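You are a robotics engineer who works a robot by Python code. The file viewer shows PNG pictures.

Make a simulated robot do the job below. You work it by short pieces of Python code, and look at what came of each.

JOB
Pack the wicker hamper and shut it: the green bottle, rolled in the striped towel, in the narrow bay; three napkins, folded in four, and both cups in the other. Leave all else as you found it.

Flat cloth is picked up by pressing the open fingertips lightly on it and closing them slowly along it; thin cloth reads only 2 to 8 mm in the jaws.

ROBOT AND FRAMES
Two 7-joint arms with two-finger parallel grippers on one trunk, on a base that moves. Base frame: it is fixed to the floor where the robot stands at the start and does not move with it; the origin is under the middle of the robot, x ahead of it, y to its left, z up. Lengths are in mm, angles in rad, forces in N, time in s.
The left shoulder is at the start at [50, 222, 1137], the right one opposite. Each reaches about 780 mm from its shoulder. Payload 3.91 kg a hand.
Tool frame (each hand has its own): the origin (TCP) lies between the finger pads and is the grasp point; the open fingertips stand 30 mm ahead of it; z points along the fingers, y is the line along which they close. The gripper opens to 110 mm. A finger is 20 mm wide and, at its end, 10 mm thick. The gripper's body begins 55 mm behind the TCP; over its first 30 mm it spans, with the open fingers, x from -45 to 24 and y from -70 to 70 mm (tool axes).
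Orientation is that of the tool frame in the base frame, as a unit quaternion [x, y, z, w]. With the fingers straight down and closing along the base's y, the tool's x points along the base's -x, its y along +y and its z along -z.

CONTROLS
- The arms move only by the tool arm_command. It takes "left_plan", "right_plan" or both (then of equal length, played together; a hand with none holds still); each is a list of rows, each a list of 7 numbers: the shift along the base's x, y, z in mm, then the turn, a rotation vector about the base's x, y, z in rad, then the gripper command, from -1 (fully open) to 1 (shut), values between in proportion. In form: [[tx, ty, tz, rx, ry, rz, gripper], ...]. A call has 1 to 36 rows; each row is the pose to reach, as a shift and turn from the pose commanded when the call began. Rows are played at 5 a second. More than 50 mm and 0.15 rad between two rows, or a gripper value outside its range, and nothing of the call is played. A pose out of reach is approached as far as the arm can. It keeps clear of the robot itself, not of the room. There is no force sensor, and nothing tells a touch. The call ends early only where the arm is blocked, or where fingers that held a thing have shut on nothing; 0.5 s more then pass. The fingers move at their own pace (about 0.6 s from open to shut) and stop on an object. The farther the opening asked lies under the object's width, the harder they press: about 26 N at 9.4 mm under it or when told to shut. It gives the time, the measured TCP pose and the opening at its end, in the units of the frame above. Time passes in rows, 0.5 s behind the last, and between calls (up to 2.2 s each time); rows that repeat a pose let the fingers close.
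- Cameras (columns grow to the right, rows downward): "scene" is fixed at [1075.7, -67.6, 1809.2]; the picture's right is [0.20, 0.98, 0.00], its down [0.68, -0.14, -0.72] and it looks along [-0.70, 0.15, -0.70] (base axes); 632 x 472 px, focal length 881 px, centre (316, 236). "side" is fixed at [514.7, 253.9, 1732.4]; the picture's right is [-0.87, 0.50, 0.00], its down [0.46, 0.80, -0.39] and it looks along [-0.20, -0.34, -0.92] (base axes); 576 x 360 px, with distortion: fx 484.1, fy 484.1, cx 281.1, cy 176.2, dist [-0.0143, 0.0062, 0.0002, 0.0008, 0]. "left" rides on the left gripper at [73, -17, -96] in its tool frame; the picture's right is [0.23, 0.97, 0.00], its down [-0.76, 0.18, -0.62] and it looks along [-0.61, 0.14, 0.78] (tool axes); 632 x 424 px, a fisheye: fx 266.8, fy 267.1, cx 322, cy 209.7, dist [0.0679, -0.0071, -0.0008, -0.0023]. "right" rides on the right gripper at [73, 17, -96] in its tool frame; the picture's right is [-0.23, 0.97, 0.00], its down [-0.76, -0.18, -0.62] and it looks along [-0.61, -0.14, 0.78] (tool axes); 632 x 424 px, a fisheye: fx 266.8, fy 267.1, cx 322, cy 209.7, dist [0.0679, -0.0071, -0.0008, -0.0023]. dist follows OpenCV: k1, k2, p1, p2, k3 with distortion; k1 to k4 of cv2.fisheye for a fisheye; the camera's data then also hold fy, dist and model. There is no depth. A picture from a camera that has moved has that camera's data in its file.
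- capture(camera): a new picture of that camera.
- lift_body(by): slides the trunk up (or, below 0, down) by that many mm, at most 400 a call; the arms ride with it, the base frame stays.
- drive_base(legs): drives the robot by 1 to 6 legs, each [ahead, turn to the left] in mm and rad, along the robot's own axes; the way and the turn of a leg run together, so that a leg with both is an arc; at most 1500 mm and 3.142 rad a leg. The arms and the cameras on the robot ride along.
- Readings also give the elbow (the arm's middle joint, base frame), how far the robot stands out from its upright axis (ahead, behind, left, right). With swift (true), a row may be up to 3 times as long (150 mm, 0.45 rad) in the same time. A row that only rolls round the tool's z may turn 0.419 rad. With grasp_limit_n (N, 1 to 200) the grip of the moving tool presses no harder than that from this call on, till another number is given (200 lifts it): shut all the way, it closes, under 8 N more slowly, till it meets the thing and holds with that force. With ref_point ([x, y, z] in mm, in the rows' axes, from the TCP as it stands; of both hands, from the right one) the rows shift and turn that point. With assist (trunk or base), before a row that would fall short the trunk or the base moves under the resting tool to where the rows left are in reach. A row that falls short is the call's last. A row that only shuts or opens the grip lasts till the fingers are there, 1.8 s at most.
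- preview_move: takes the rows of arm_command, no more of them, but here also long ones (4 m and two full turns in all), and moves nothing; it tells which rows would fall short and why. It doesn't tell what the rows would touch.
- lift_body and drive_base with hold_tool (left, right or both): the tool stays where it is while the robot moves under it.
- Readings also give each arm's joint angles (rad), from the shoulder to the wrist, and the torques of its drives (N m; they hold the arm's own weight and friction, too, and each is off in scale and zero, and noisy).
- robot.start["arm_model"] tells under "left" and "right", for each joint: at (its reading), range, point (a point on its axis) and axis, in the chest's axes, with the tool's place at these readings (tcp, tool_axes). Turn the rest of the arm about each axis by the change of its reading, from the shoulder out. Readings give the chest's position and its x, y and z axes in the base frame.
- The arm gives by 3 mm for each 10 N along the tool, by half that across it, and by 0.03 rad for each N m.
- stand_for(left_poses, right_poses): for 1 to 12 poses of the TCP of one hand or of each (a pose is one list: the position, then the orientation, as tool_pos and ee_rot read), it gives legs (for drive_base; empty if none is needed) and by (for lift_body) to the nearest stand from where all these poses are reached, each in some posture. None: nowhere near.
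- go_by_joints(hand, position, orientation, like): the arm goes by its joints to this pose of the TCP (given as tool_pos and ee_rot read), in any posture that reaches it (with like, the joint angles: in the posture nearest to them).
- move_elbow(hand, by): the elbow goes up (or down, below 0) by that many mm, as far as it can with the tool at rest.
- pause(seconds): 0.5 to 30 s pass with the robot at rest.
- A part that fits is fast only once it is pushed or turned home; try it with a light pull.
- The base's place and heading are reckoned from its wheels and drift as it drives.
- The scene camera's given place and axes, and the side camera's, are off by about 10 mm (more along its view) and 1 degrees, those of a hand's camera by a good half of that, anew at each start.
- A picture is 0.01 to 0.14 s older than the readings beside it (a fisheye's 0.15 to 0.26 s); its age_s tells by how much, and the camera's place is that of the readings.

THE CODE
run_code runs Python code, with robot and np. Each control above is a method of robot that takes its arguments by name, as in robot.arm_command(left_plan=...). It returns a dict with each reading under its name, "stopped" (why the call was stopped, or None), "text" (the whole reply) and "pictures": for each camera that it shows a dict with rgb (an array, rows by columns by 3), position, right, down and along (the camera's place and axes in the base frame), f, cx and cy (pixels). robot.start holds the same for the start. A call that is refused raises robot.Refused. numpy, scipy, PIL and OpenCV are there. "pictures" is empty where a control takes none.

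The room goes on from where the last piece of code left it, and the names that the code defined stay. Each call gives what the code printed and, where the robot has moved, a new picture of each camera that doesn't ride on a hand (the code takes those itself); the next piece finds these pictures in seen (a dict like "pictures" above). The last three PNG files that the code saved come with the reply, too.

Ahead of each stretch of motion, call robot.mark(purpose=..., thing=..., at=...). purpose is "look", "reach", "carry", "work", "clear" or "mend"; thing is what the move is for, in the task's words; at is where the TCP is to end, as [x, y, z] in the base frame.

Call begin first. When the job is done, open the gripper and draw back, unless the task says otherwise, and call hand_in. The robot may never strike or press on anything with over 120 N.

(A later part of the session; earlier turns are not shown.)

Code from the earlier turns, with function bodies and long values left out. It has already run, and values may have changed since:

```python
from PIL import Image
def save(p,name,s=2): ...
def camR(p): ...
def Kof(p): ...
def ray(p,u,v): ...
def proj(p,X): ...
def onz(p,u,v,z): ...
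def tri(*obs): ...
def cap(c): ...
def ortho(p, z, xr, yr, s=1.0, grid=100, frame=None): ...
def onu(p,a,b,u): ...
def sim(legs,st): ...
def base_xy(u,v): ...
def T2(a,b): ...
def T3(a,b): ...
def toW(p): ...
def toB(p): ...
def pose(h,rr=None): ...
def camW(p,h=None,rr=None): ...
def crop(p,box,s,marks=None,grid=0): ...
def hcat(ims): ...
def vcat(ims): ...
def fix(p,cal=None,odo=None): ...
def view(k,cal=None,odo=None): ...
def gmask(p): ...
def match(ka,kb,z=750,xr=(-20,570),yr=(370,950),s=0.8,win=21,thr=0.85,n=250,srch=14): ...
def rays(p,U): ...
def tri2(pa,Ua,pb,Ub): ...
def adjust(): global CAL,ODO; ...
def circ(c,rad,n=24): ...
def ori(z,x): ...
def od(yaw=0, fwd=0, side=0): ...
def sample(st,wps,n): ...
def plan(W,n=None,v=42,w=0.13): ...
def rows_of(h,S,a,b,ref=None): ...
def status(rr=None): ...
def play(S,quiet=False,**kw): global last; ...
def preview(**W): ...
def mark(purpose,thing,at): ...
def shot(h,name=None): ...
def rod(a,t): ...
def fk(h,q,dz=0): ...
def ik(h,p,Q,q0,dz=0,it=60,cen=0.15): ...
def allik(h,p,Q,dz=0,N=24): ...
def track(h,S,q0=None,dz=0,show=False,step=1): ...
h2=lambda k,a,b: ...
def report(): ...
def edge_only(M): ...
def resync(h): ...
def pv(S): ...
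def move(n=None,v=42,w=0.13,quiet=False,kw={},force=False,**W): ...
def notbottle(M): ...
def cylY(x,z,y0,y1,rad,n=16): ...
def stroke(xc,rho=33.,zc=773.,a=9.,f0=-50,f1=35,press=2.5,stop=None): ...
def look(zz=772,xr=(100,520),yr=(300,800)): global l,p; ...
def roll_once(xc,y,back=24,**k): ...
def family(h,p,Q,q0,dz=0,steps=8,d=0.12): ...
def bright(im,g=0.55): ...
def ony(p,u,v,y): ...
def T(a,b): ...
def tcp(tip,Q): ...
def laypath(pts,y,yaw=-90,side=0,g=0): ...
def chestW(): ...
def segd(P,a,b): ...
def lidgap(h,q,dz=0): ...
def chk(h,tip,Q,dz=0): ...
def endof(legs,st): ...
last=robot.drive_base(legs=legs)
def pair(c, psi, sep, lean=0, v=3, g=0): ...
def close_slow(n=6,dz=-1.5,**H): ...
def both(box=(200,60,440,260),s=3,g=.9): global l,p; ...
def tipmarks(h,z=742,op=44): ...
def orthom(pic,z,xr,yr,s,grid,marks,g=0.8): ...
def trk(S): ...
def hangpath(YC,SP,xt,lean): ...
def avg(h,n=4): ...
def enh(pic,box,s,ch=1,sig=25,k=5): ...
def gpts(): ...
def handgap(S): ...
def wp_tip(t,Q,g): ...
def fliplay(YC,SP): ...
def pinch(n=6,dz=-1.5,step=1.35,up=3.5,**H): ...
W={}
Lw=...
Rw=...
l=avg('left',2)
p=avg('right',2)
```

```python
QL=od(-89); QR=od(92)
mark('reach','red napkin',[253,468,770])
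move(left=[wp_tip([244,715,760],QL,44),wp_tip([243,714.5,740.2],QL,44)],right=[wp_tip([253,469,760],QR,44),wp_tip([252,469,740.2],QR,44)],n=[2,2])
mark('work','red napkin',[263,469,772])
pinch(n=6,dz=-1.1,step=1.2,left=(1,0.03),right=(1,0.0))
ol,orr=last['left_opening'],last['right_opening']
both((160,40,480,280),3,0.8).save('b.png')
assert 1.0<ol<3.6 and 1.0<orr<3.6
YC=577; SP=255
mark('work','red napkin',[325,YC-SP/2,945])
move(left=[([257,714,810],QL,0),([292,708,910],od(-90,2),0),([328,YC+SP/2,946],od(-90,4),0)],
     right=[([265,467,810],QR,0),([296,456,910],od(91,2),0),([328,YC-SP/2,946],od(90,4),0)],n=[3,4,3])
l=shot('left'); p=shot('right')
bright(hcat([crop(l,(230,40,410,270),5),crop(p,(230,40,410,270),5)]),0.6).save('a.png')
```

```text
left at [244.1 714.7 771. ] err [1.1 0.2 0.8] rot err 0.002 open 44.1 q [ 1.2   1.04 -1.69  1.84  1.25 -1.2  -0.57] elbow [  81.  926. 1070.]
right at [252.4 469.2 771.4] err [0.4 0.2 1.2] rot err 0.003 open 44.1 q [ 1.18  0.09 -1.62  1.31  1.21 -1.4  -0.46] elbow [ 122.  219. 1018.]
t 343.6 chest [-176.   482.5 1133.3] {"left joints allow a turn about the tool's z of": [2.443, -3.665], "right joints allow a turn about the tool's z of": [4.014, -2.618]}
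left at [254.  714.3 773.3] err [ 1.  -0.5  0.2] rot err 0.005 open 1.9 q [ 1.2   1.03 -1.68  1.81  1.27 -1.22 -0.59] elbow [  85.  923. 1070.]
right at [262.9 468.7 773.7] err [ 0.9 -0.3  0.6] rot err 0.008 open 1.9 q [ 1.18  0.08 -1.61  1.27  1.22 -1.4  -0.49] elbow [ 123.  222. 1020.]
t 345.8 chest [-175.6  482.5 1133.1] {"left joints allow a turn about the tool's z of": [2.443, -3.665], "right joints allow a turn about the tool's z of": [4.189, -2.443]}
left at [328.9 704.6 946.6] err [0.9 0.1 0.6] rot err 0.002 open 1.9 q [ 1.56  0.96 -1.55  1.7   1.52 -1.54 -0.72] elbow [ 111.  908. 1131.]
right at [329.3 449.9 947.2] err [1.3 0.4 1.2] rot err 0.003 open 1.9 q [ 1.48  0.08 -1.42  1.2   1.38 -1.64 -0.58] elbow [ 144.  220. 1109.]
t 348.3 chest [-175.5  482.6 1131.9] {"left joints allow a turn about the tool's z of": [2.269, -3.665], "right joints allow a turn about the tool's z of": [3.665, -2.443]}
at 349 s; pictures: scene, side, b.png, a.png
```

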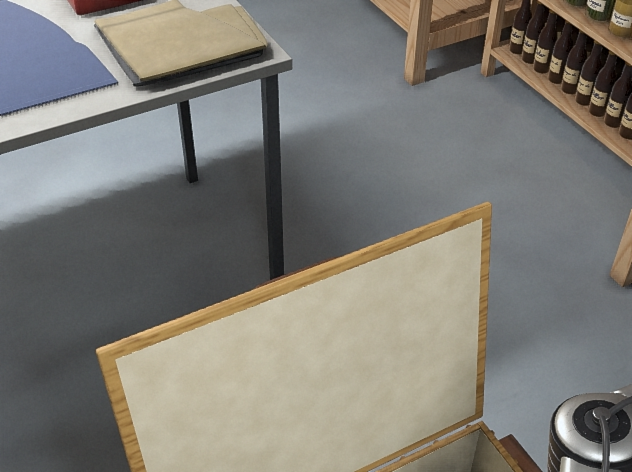

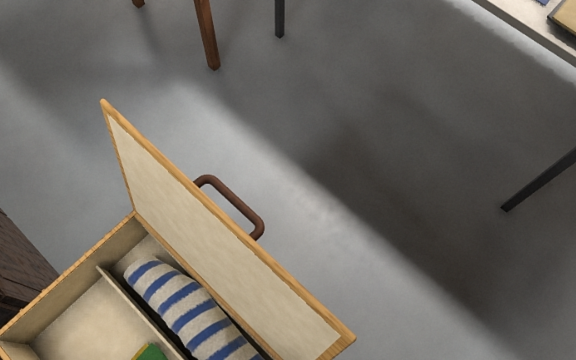

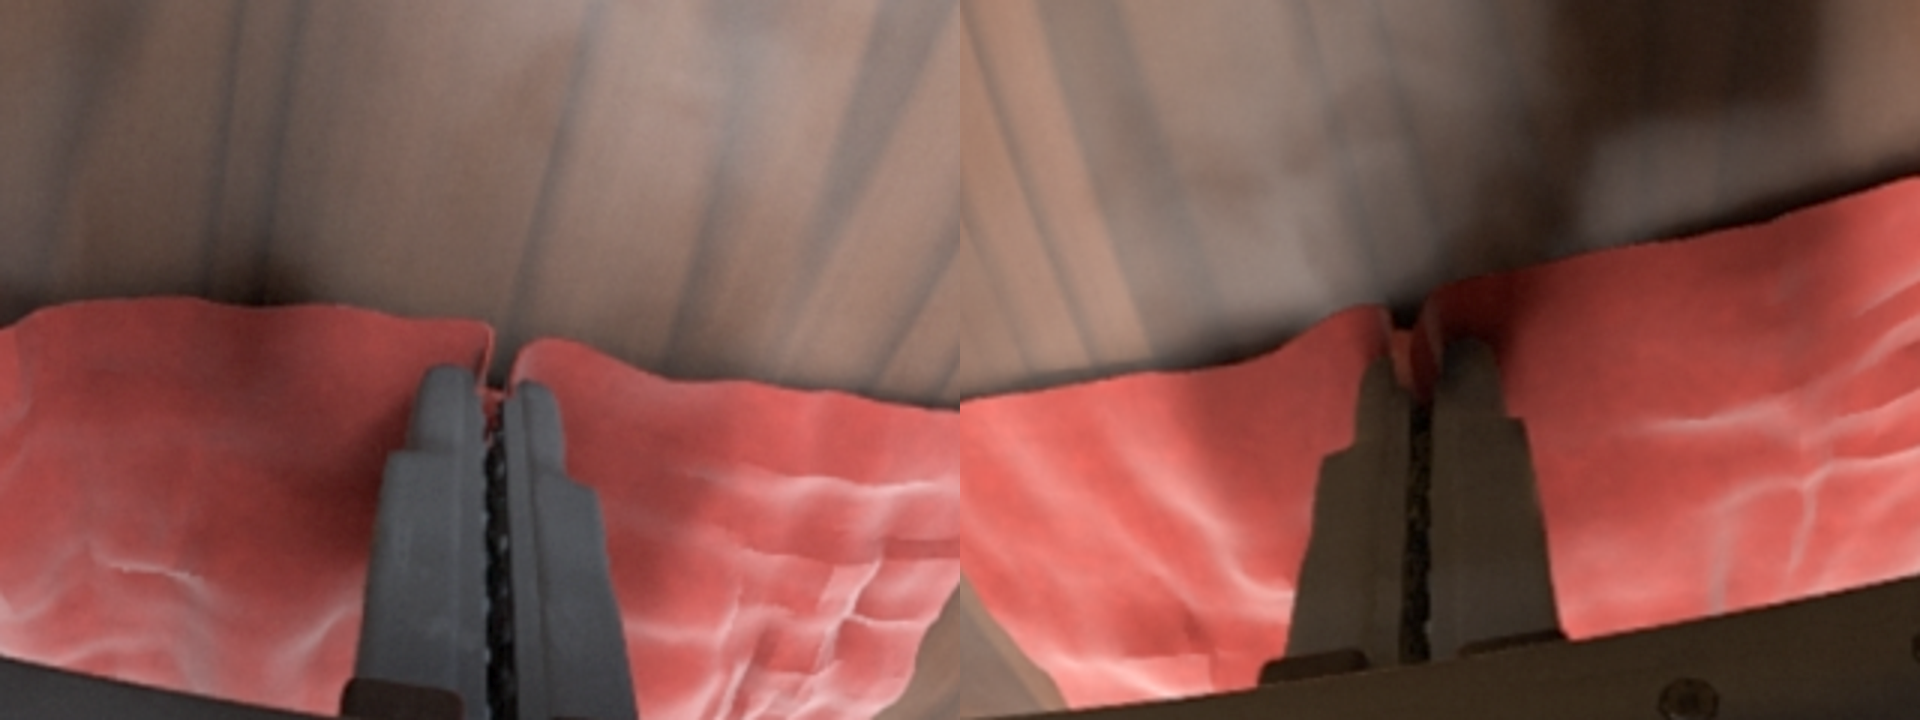

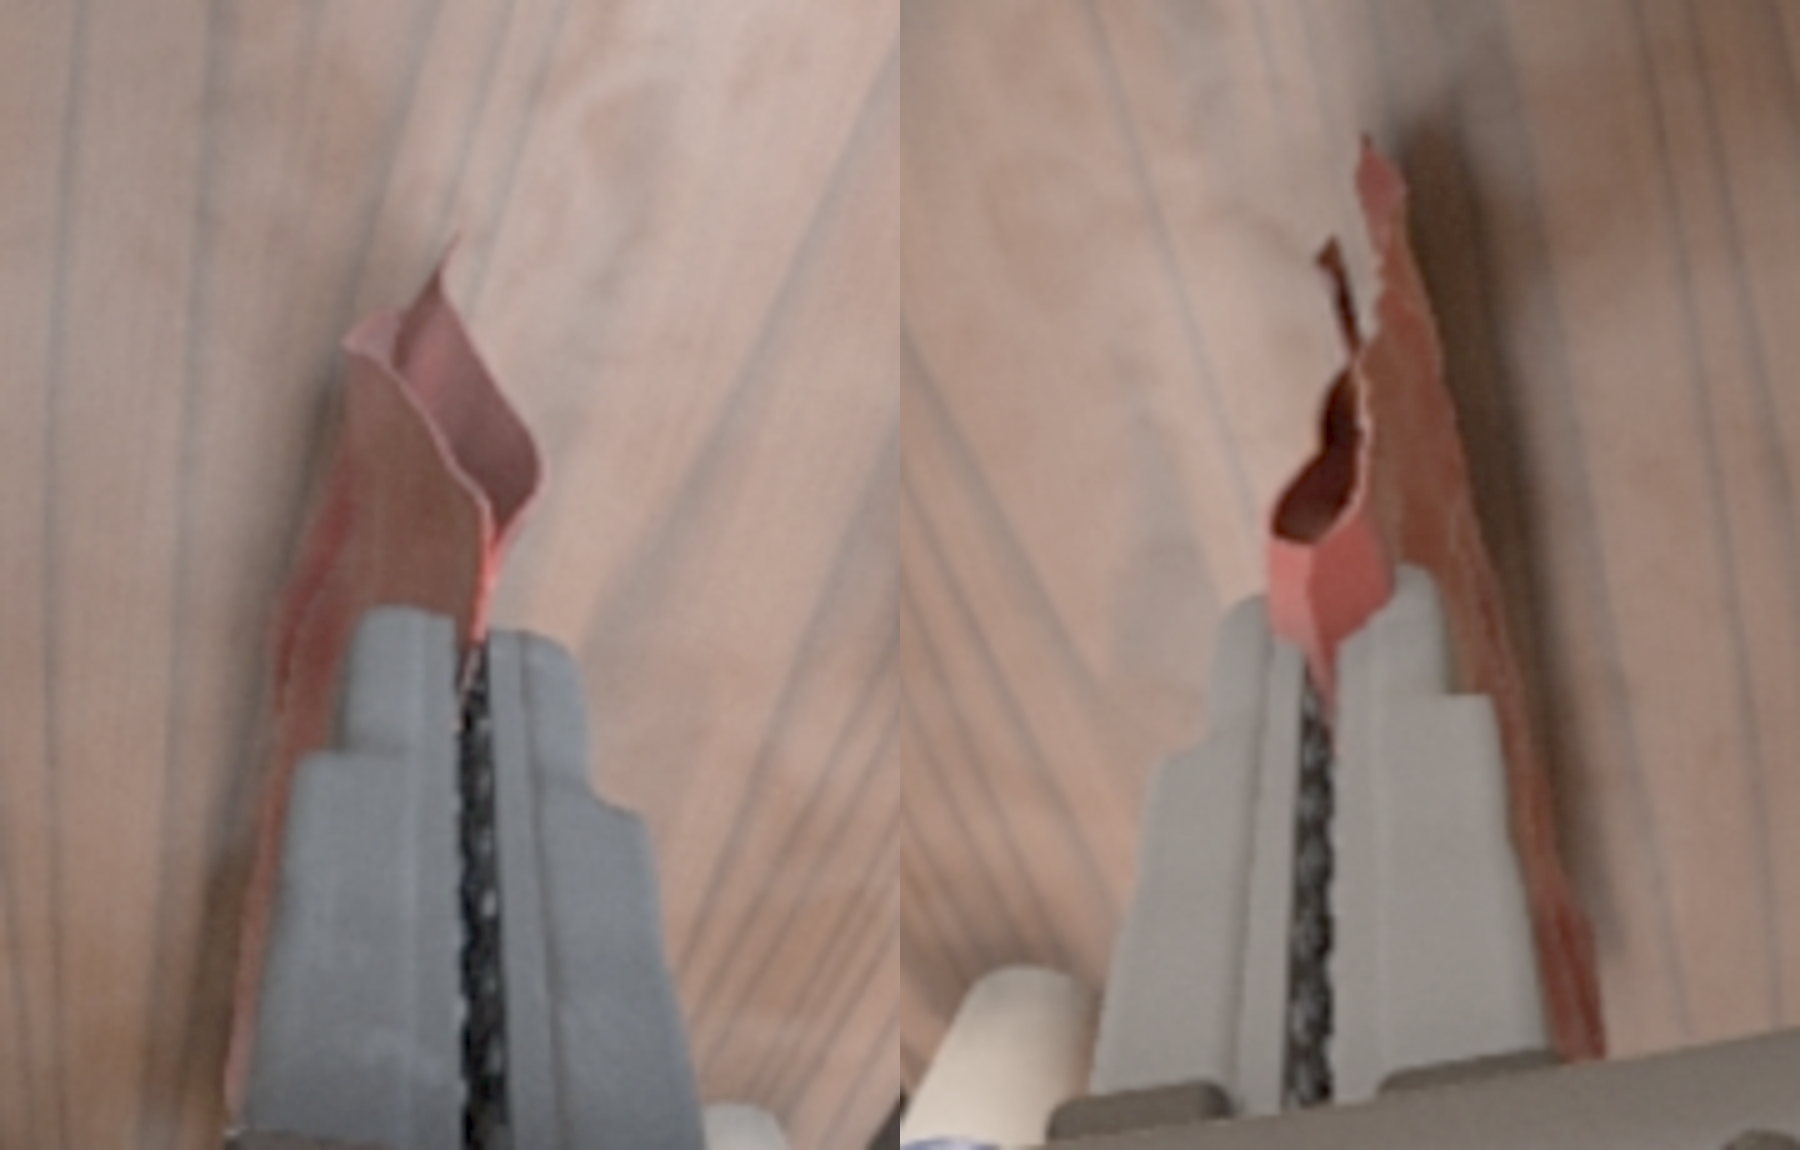

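```python
l=avg('left',6); p=avg('right',6)
def onY(pic,u,v,y):
    d=ray(pic,u,v); d=d[1] if isinstance(d,tuple) else d
    o=pic['position']; return o+d*(y-o[1])/d[1]
print(l['position'])
for uv in ((322,87),(299,109),(308,102.5),(338,134)):
    print('L',uv,[np.round(onY(l,*uv,y)) for y in (725,720,712)])
for uv in ((323.5,67),(317,88)):
    print('R',uv,[np.round(onY(p,*uv,y)) for y in (425,431,438)])
im=l['rgb'][75:175,275:350]; im=np.clip((im-30)/130.0,0,1)**0.8*255
Image.fromarray(im.astype(np.uint8)).resize((75*12,100*12),Image.LANCZOS).save('a.png')
```

```text
[ 305.677  779.134 1038.296]
L (322, 87) [array([337., 725., 790.]), array([340., 720., 767.]), array([344., 712., 730.])]
L (299, 109) [array([316., 725., 869.]), array([317., 720., 853.]), array([318., 712., 828.])]
L (308, 102.5) [array([322., 725., 850.]), array([324., 720., 832.]), array([326., 712., 805.])]
L (338, 134) [array([338., 725., 900.]), array([341., 720., 887.]), array([346., 712., 867.])]
R (323.5, 67) [array([334., 425., 718.]), array([338., 431., 677.]), array([342., 438., 629.])]
R (317, 88) [array([333., 425., 825.]), array([337., 431., 798.]), array([341., 438., 766.])]
at 350 s; pictures: a.png
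```

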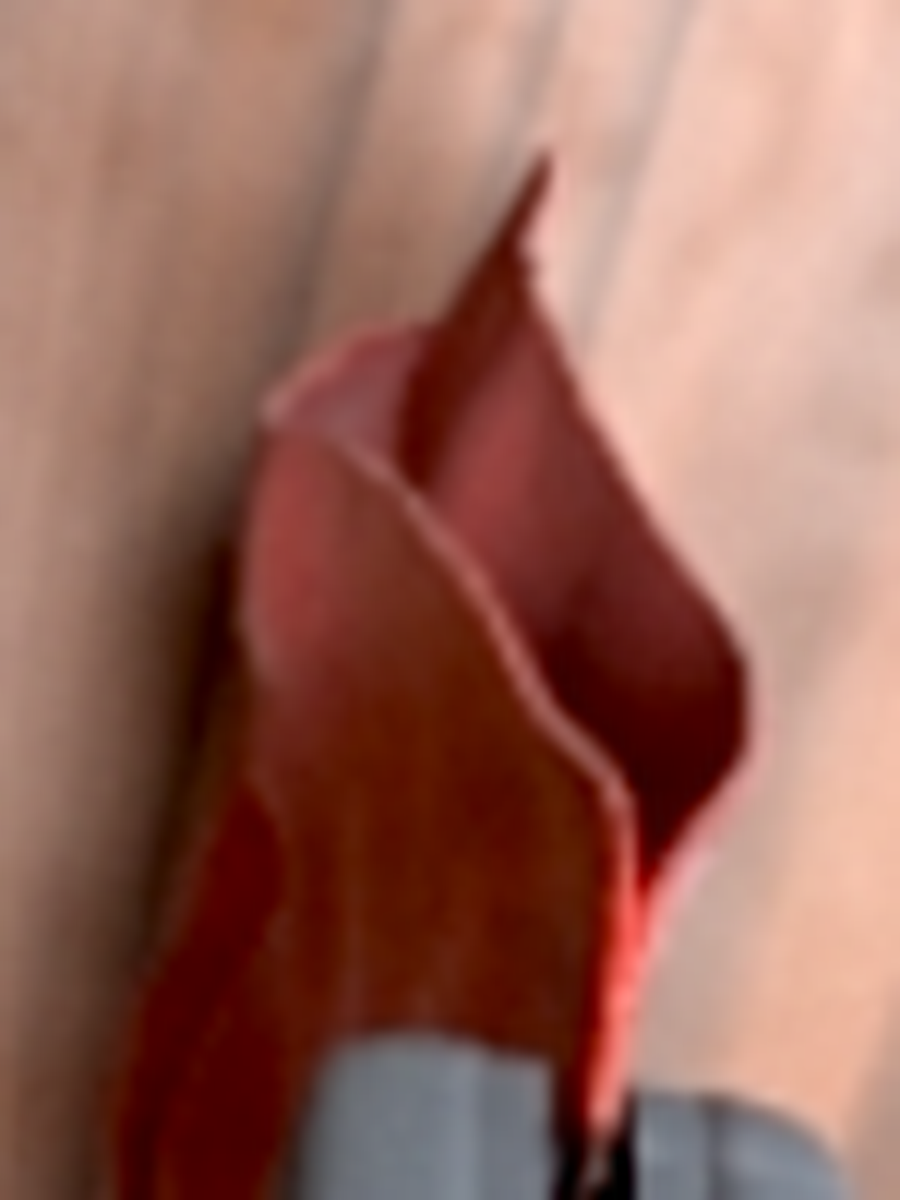

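```python
pts=[(332,884,8),(323,868,10),(292,857,13),(238,812,19),(192,772,23),(163,753,23)]
mark('work','red napkin',[151,YC-SP/2,780])
move(left=laypath(pts,YC+SP/2,-90),right=laypath(pts,YC-SP/2,90),n=[2,1,2,3,3,2])
l=avg('left',2); p=avg('right',2)
hcat([bright(ortho(l,742,(120,350),(600,760),4,25),0.8),bright(ortho(p,742,(120,350),(390,550),4,25),0.8)]).save('a.png')
bright(hcat([crop(l,(260,70,560,300),3),crop(p,(80,70,380,300),3)]),0.7).save('b.png')
```

```text
left at [152.3 704.4 780.8] err [ 1.  -0.1  0.2] rot err 0.003 open 1.9 q [ 1.01  1.26 -1.82  2.39  0.4  -1.17  0.01] elbow [  22.  963. 1072.]
right at [151.8 449.9 781.4] err [0.5 0.4 0.8] rot err 0.006 open 1.9 q [ 1.14  0.27 -1.83  2.    0.63 -1.5   0.19] elbow [ 103.  166. 1007.]
t 352.7 chest [-175.5  482.6 1134.6] {"left joints allow a turn about the tool's z of": [3.316, -3.142], "right joints allow a turn about the tool's z of": [3.665, -4.014]}
at 353 s; pictures: scene, side, a.png, b.png
```

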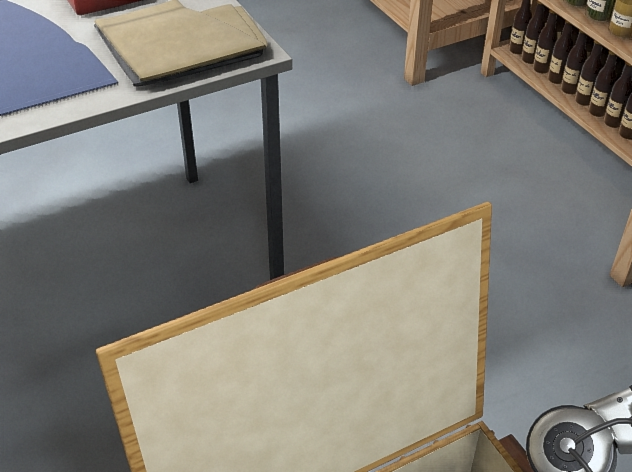

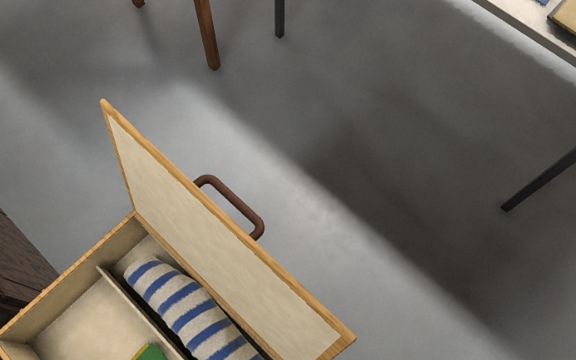

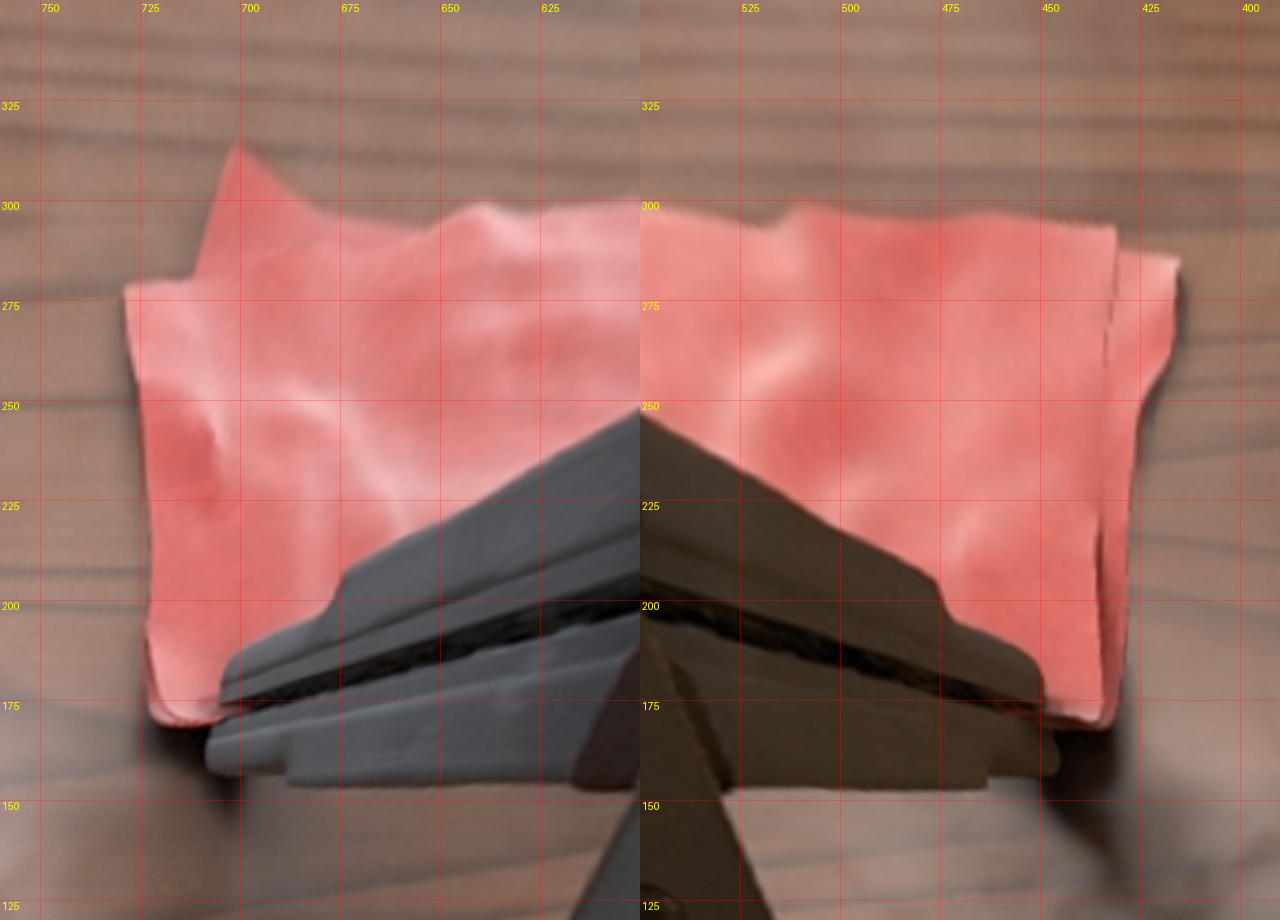

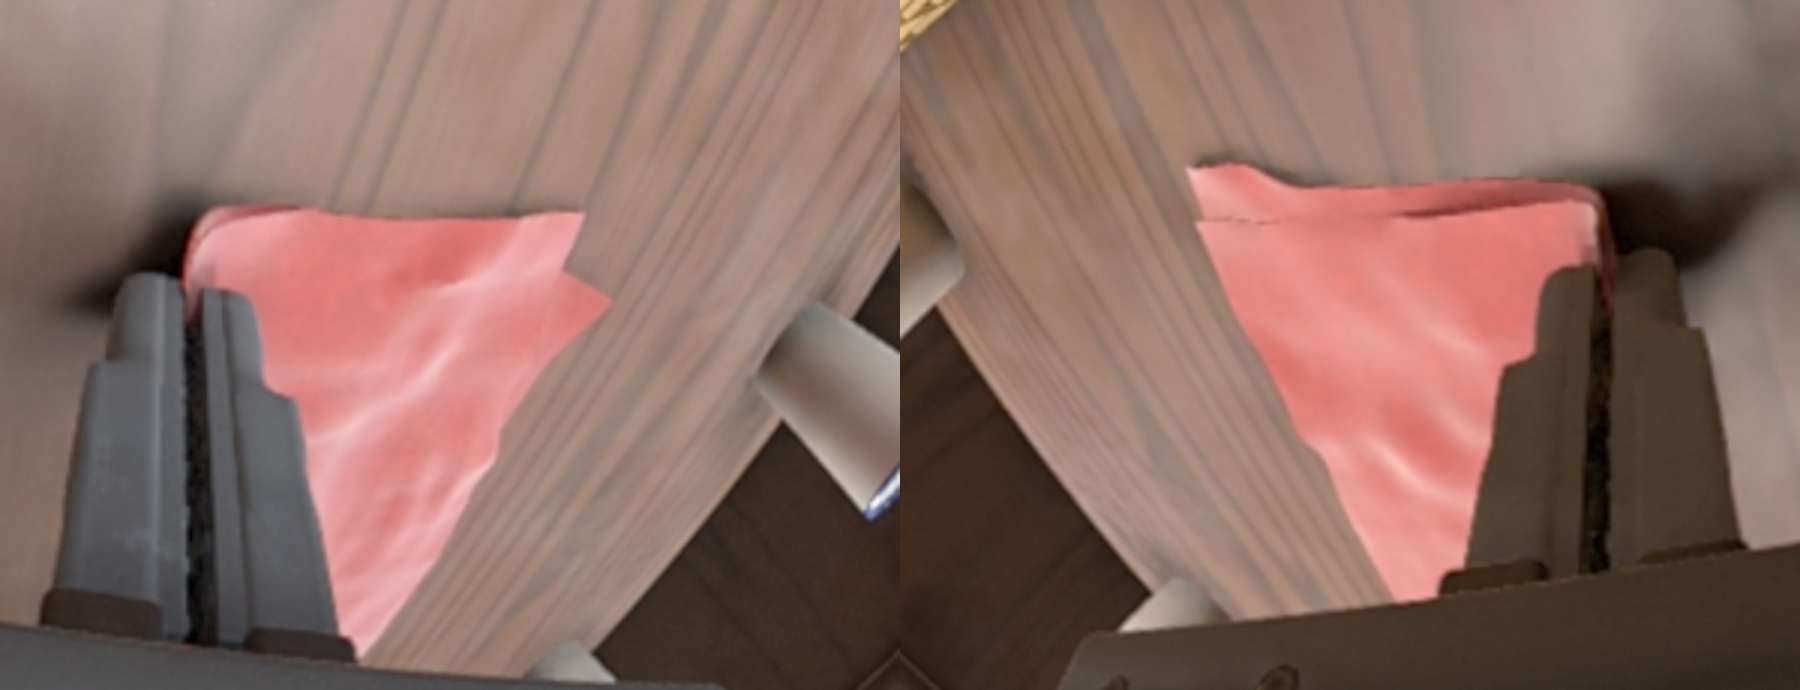

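```python
a0,b0=pair([224,574,803],0,106,g=50); a,b=pair([224,574,797],0,106,g=50)
Lw=laypath([(160,755,21)],704.5,-90,g=19)+laypath([(147,783,12)],704.5,-90,g=24)+[([203,712,840],od(-120,0),38),([275,672,850],od(-172,-2),50),a0,a]
Rw=laypath([(160,755,21)],449.5,90,g=19)+laypath([(147,783,12)],449.5,90,g=24)+[([153,455,850],od(62,4),38),([168,500,852],od(8,3),50),b0,b]
nn=[2,2,4,4,3,1]
S=plan(dict(left=Lw,right=Rw),nn); trk(S); print(handgap(S).min())
mark('reach','red napkin',b[0])
move(left=Lw,right=Rw,n=nn)
l=avg('left',3); p=avg('right',3)
vcat([orthom(l,743,(190,330),(400,760),4,25,tipmarks('left',op=50)),orthom(p,743,(120,260),(400,760),4,25,tipmarks('right',op=50))]).save('a.png')
both((90,40,560,290),2,0.8).save('b.png')
```

```text
left err 0.0 margin 0.09 rows 21
right err 0.0 margin 0.26 rows 21
25.0
left at [279.3 573.7 827.1] err [ 0.7 -0.3  0.1] rot err 0.004 open 50.2 q [ 1.39  0.62 -1.71  1.66  1.44 -1.36 -1.97] elbow [ 164.  825. 1085.]
right at [170.7 574.4 827.4] err [1.3 0.4 0.4] rot err 0.006 open 50.2 q [ 1.04 -0.15 -1.45  1.47  0.97 -1.7   1.43] elbow [107. 292. 989.]
t 357.3 chest [-175.6  482.5 1133.9] {"left joints allow a turn about the tool's z of": [1.047, -5.061], "right joints allow a turn about the tool's z of": [1.92, -4.538]}
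at 357 s; pictures: scene, side, a.png, b.png
```

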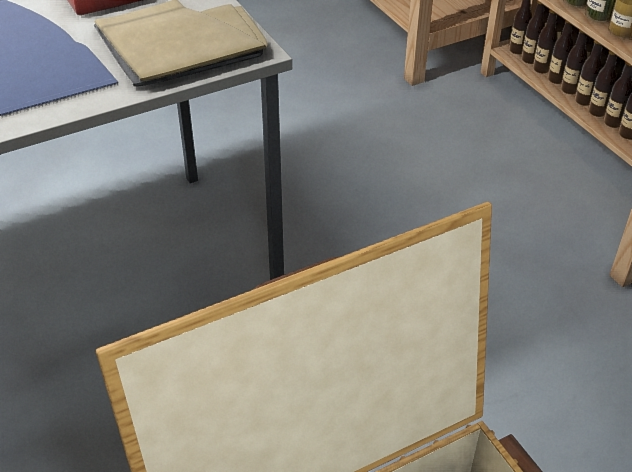

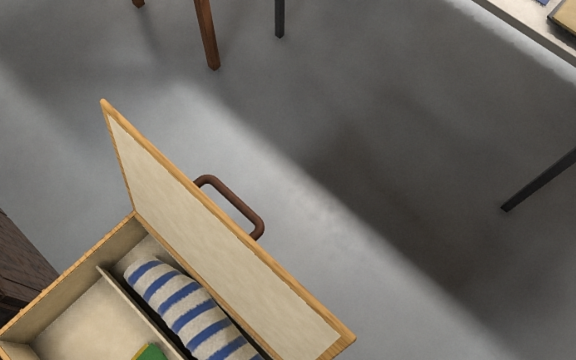

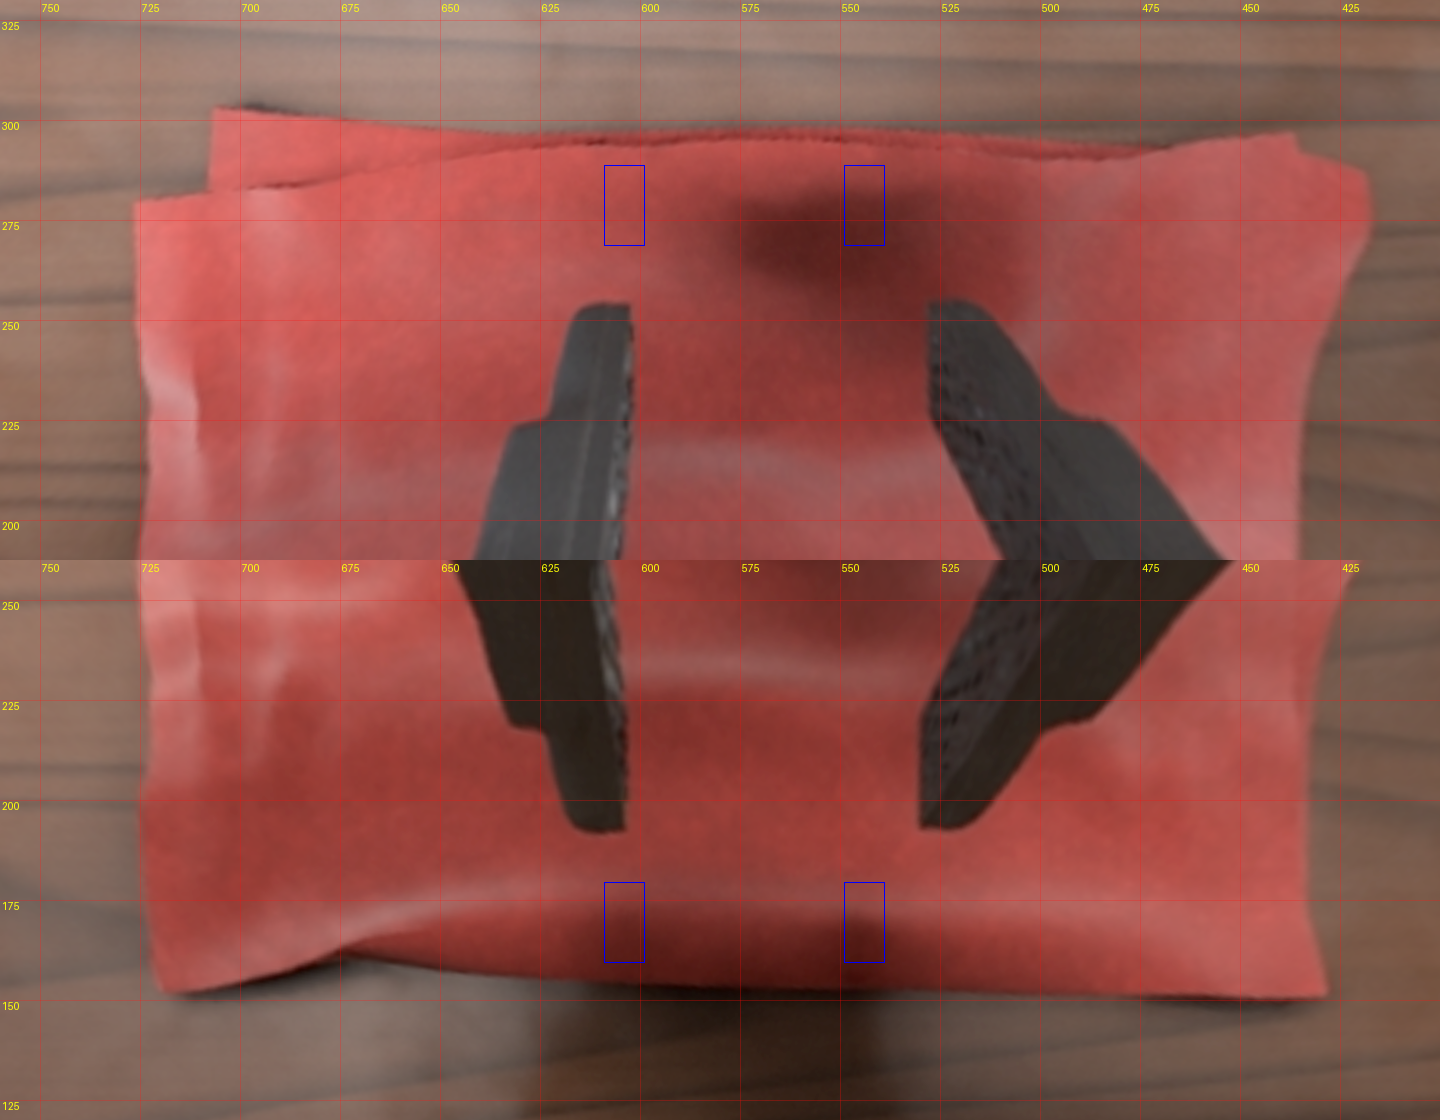

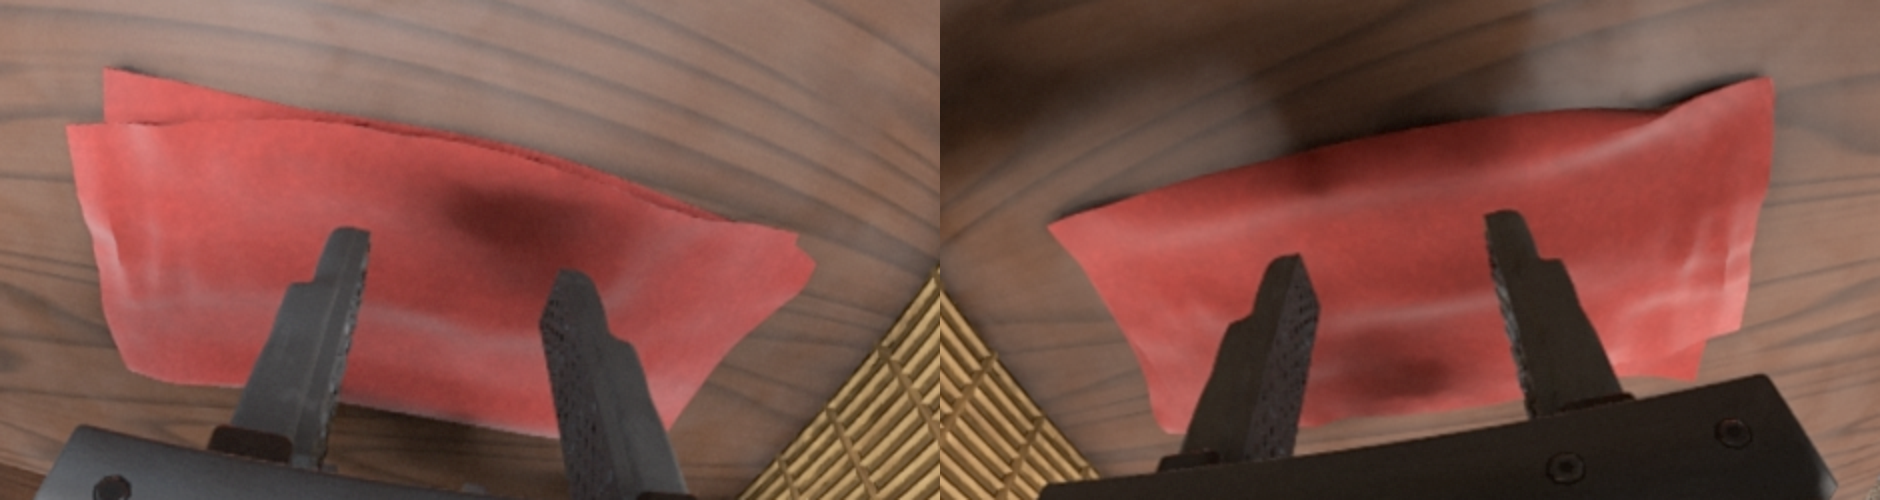

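```python
a1,b1=pair([225,575,760],0,107,g=50); a2,b2=pair([225,575,739.8],0,107,g=50)
mark('reach','red napkin',b2[0])
move(left=[a1,a2],right=[b1,b2],n=[2,2])
mark('work','red napkin',b2[0]+[0,-10,3])
pinch(n=7,dz=-1.2,step=1.15,left=(0.2,-1),right=(-0.2,-1))
l=avg('left',2); p=avg('right',2)
vcat([bright(ortho(l,743,(180,320),(400,760),4,25),0.7),bright(ortho(p,743,(125,260),(400,760),4,25),0.7)]).save('a.png')
bright(hcat([crop(l,(260,110,390,220),7),crop(p,(250,100,380,210),7)]),0.5).save('b.png')
```

```text
left at [280.6 574.6 772. ] err [ 0.6 -0.4  2.2] rot err 0.004 open 50.2 q [ 1.28  0.58 -1.74  1.56  1.37 -1.27 -2.  ] elbow [ 162.  816. 1057.]
right at [170.7 575.  771.8] err [ 0.7 -0.   2. ] rot err 0.002 open 50.2 q [ 0.96 -0.16 -1.52  1.37  0.9  -1.58  1.39] elbow [ 93. 295. 967.]
t 358.3 chest [-176.2  482.4 1134.1] {"left joints allow a turn about the tool's z of": [0.873, -5.061], "right joints allow a turn about the tool's z of": [1.92, -4.538]}
left at [282.1 564.7 773.1] err [-0.   0.1  0.5] rot err 0.005 open 3.4 q [ 1.28  0.55 -1.73  1.54  1.38 -1.28 -2.  ] elbow [ 166.  806. 1056.]
right at [169.3 564.9 773.3] err [1.5 0.4 0.7] rot err 0.005 open 3.0 q [ 0.96 -0.12 -1.51  1.42  0.89 -1.59  1.4 ] elbow [ 94. 283. 966.]
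t 361.1 chest [-175.6  482.5 1133.8] {"left joints allow a turn about the tool's z of": [0.873, -5.061], "right joints allow a turn about the tool's z of": [1.92, -4.538]}
at 361 s; pictures: scene, side, a.png, b.png
```

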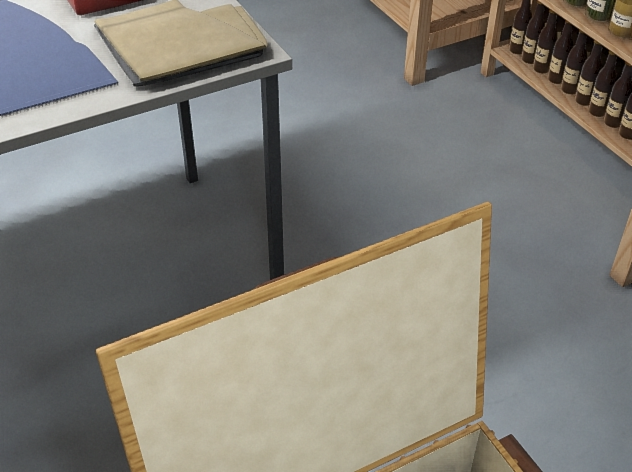

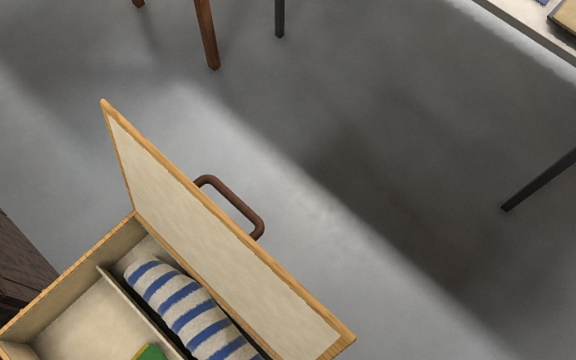

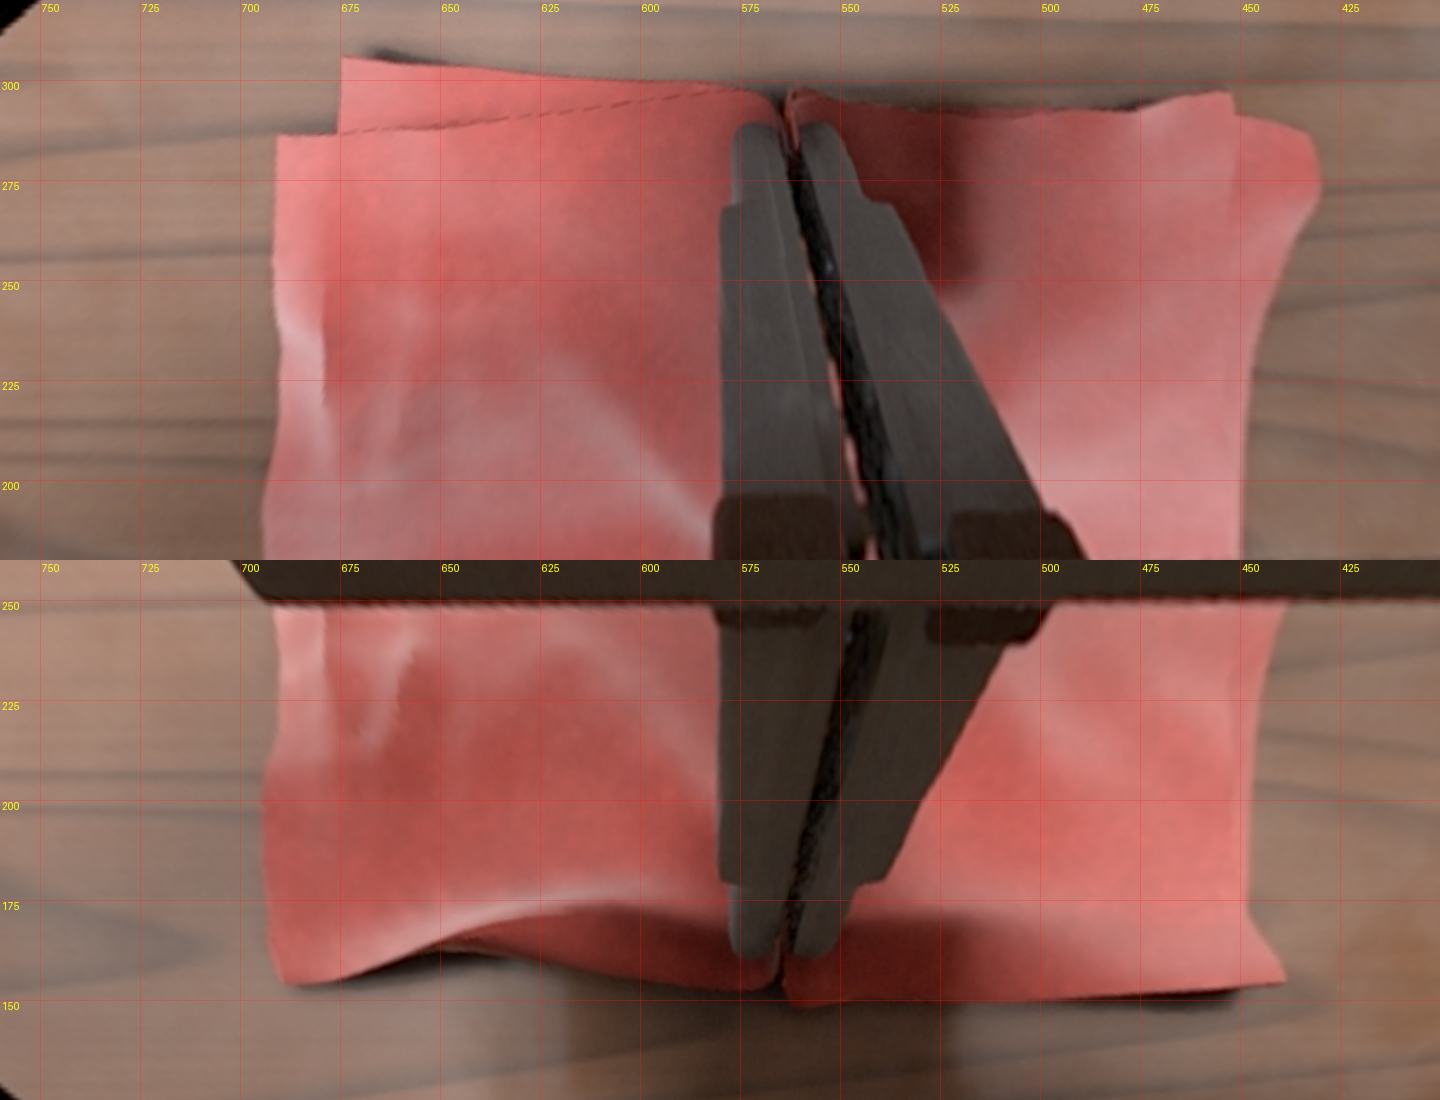

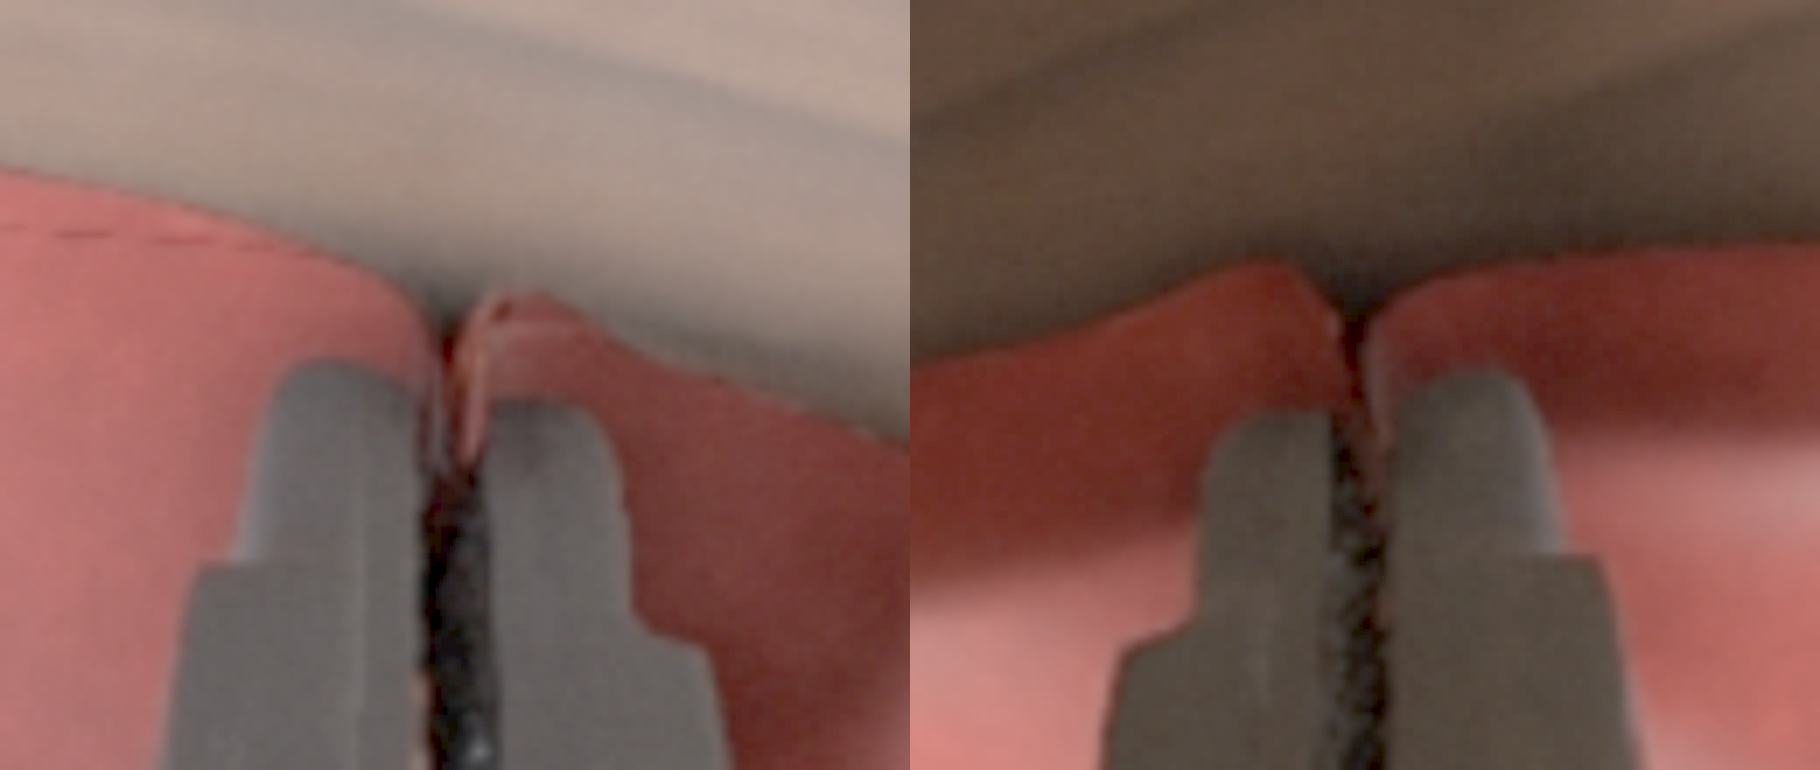

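```python
SEP=110
seq=[([226,564,790],0,0),([228,560,875],0,0),([255,510,1015],20,0),([312,340,1022],70,5),([328,240,1005],88,10),([332,230,962],90,13)]
Lw=[];Rw=[]
for c,psi,ln in seq:
    a,b=pair(c,psi,SEP,ln); Lw.append(a); Rw.append(b)
nn=[2,2,4,7,3,3]
S=plan(dict(left=Lw,right=Rw),nn); trk(S); print(handgap(S).min())
e=track('right',S); print('lid',min(lidgap('right',q) for q in e[2]))
mark('carry','red napkin',Rw[-1][0])
move(left=Lw,right=Rw,n=nn)
l=shot('left'); p=shot('right')
bright(hcat([crop(l,(200,30,440,270),4),crop(p,(200,30,440,270),4)]),0.6).save('a.png')
```

```text
left err 0.0 margin 0.09 rows 21
right err 0.0 margin 0.14 rows 21
24.0
lid 47.8652098673908
left at [326.4 286.4 991.7] err [ 1.1 -0.1  0.5] rot err 0.006 open 3.4 q [ 1.73 -0.31 -1.69  0.77  1.6  -1.43 -0.38] elbow [ 159.  556. 1174.]
right at [326.  173.5 991.9] err [0.7 0.1 0.7] rot err 0.004 open 3.0 q [ 1.51  0.84 -1.35  1.56  1.44 -1.53 -1.  ] elbow [  35.   24. 1126.]
t 365.8 chest [-175.5  482.6 1133.8] {"left joints allow a turn about the tool's z of": [2.618, -3.316], "right joints allow a turn about the tool's z of": [4.014, -1.92]}
at 366 s; pictures: scene, side, a.png
```

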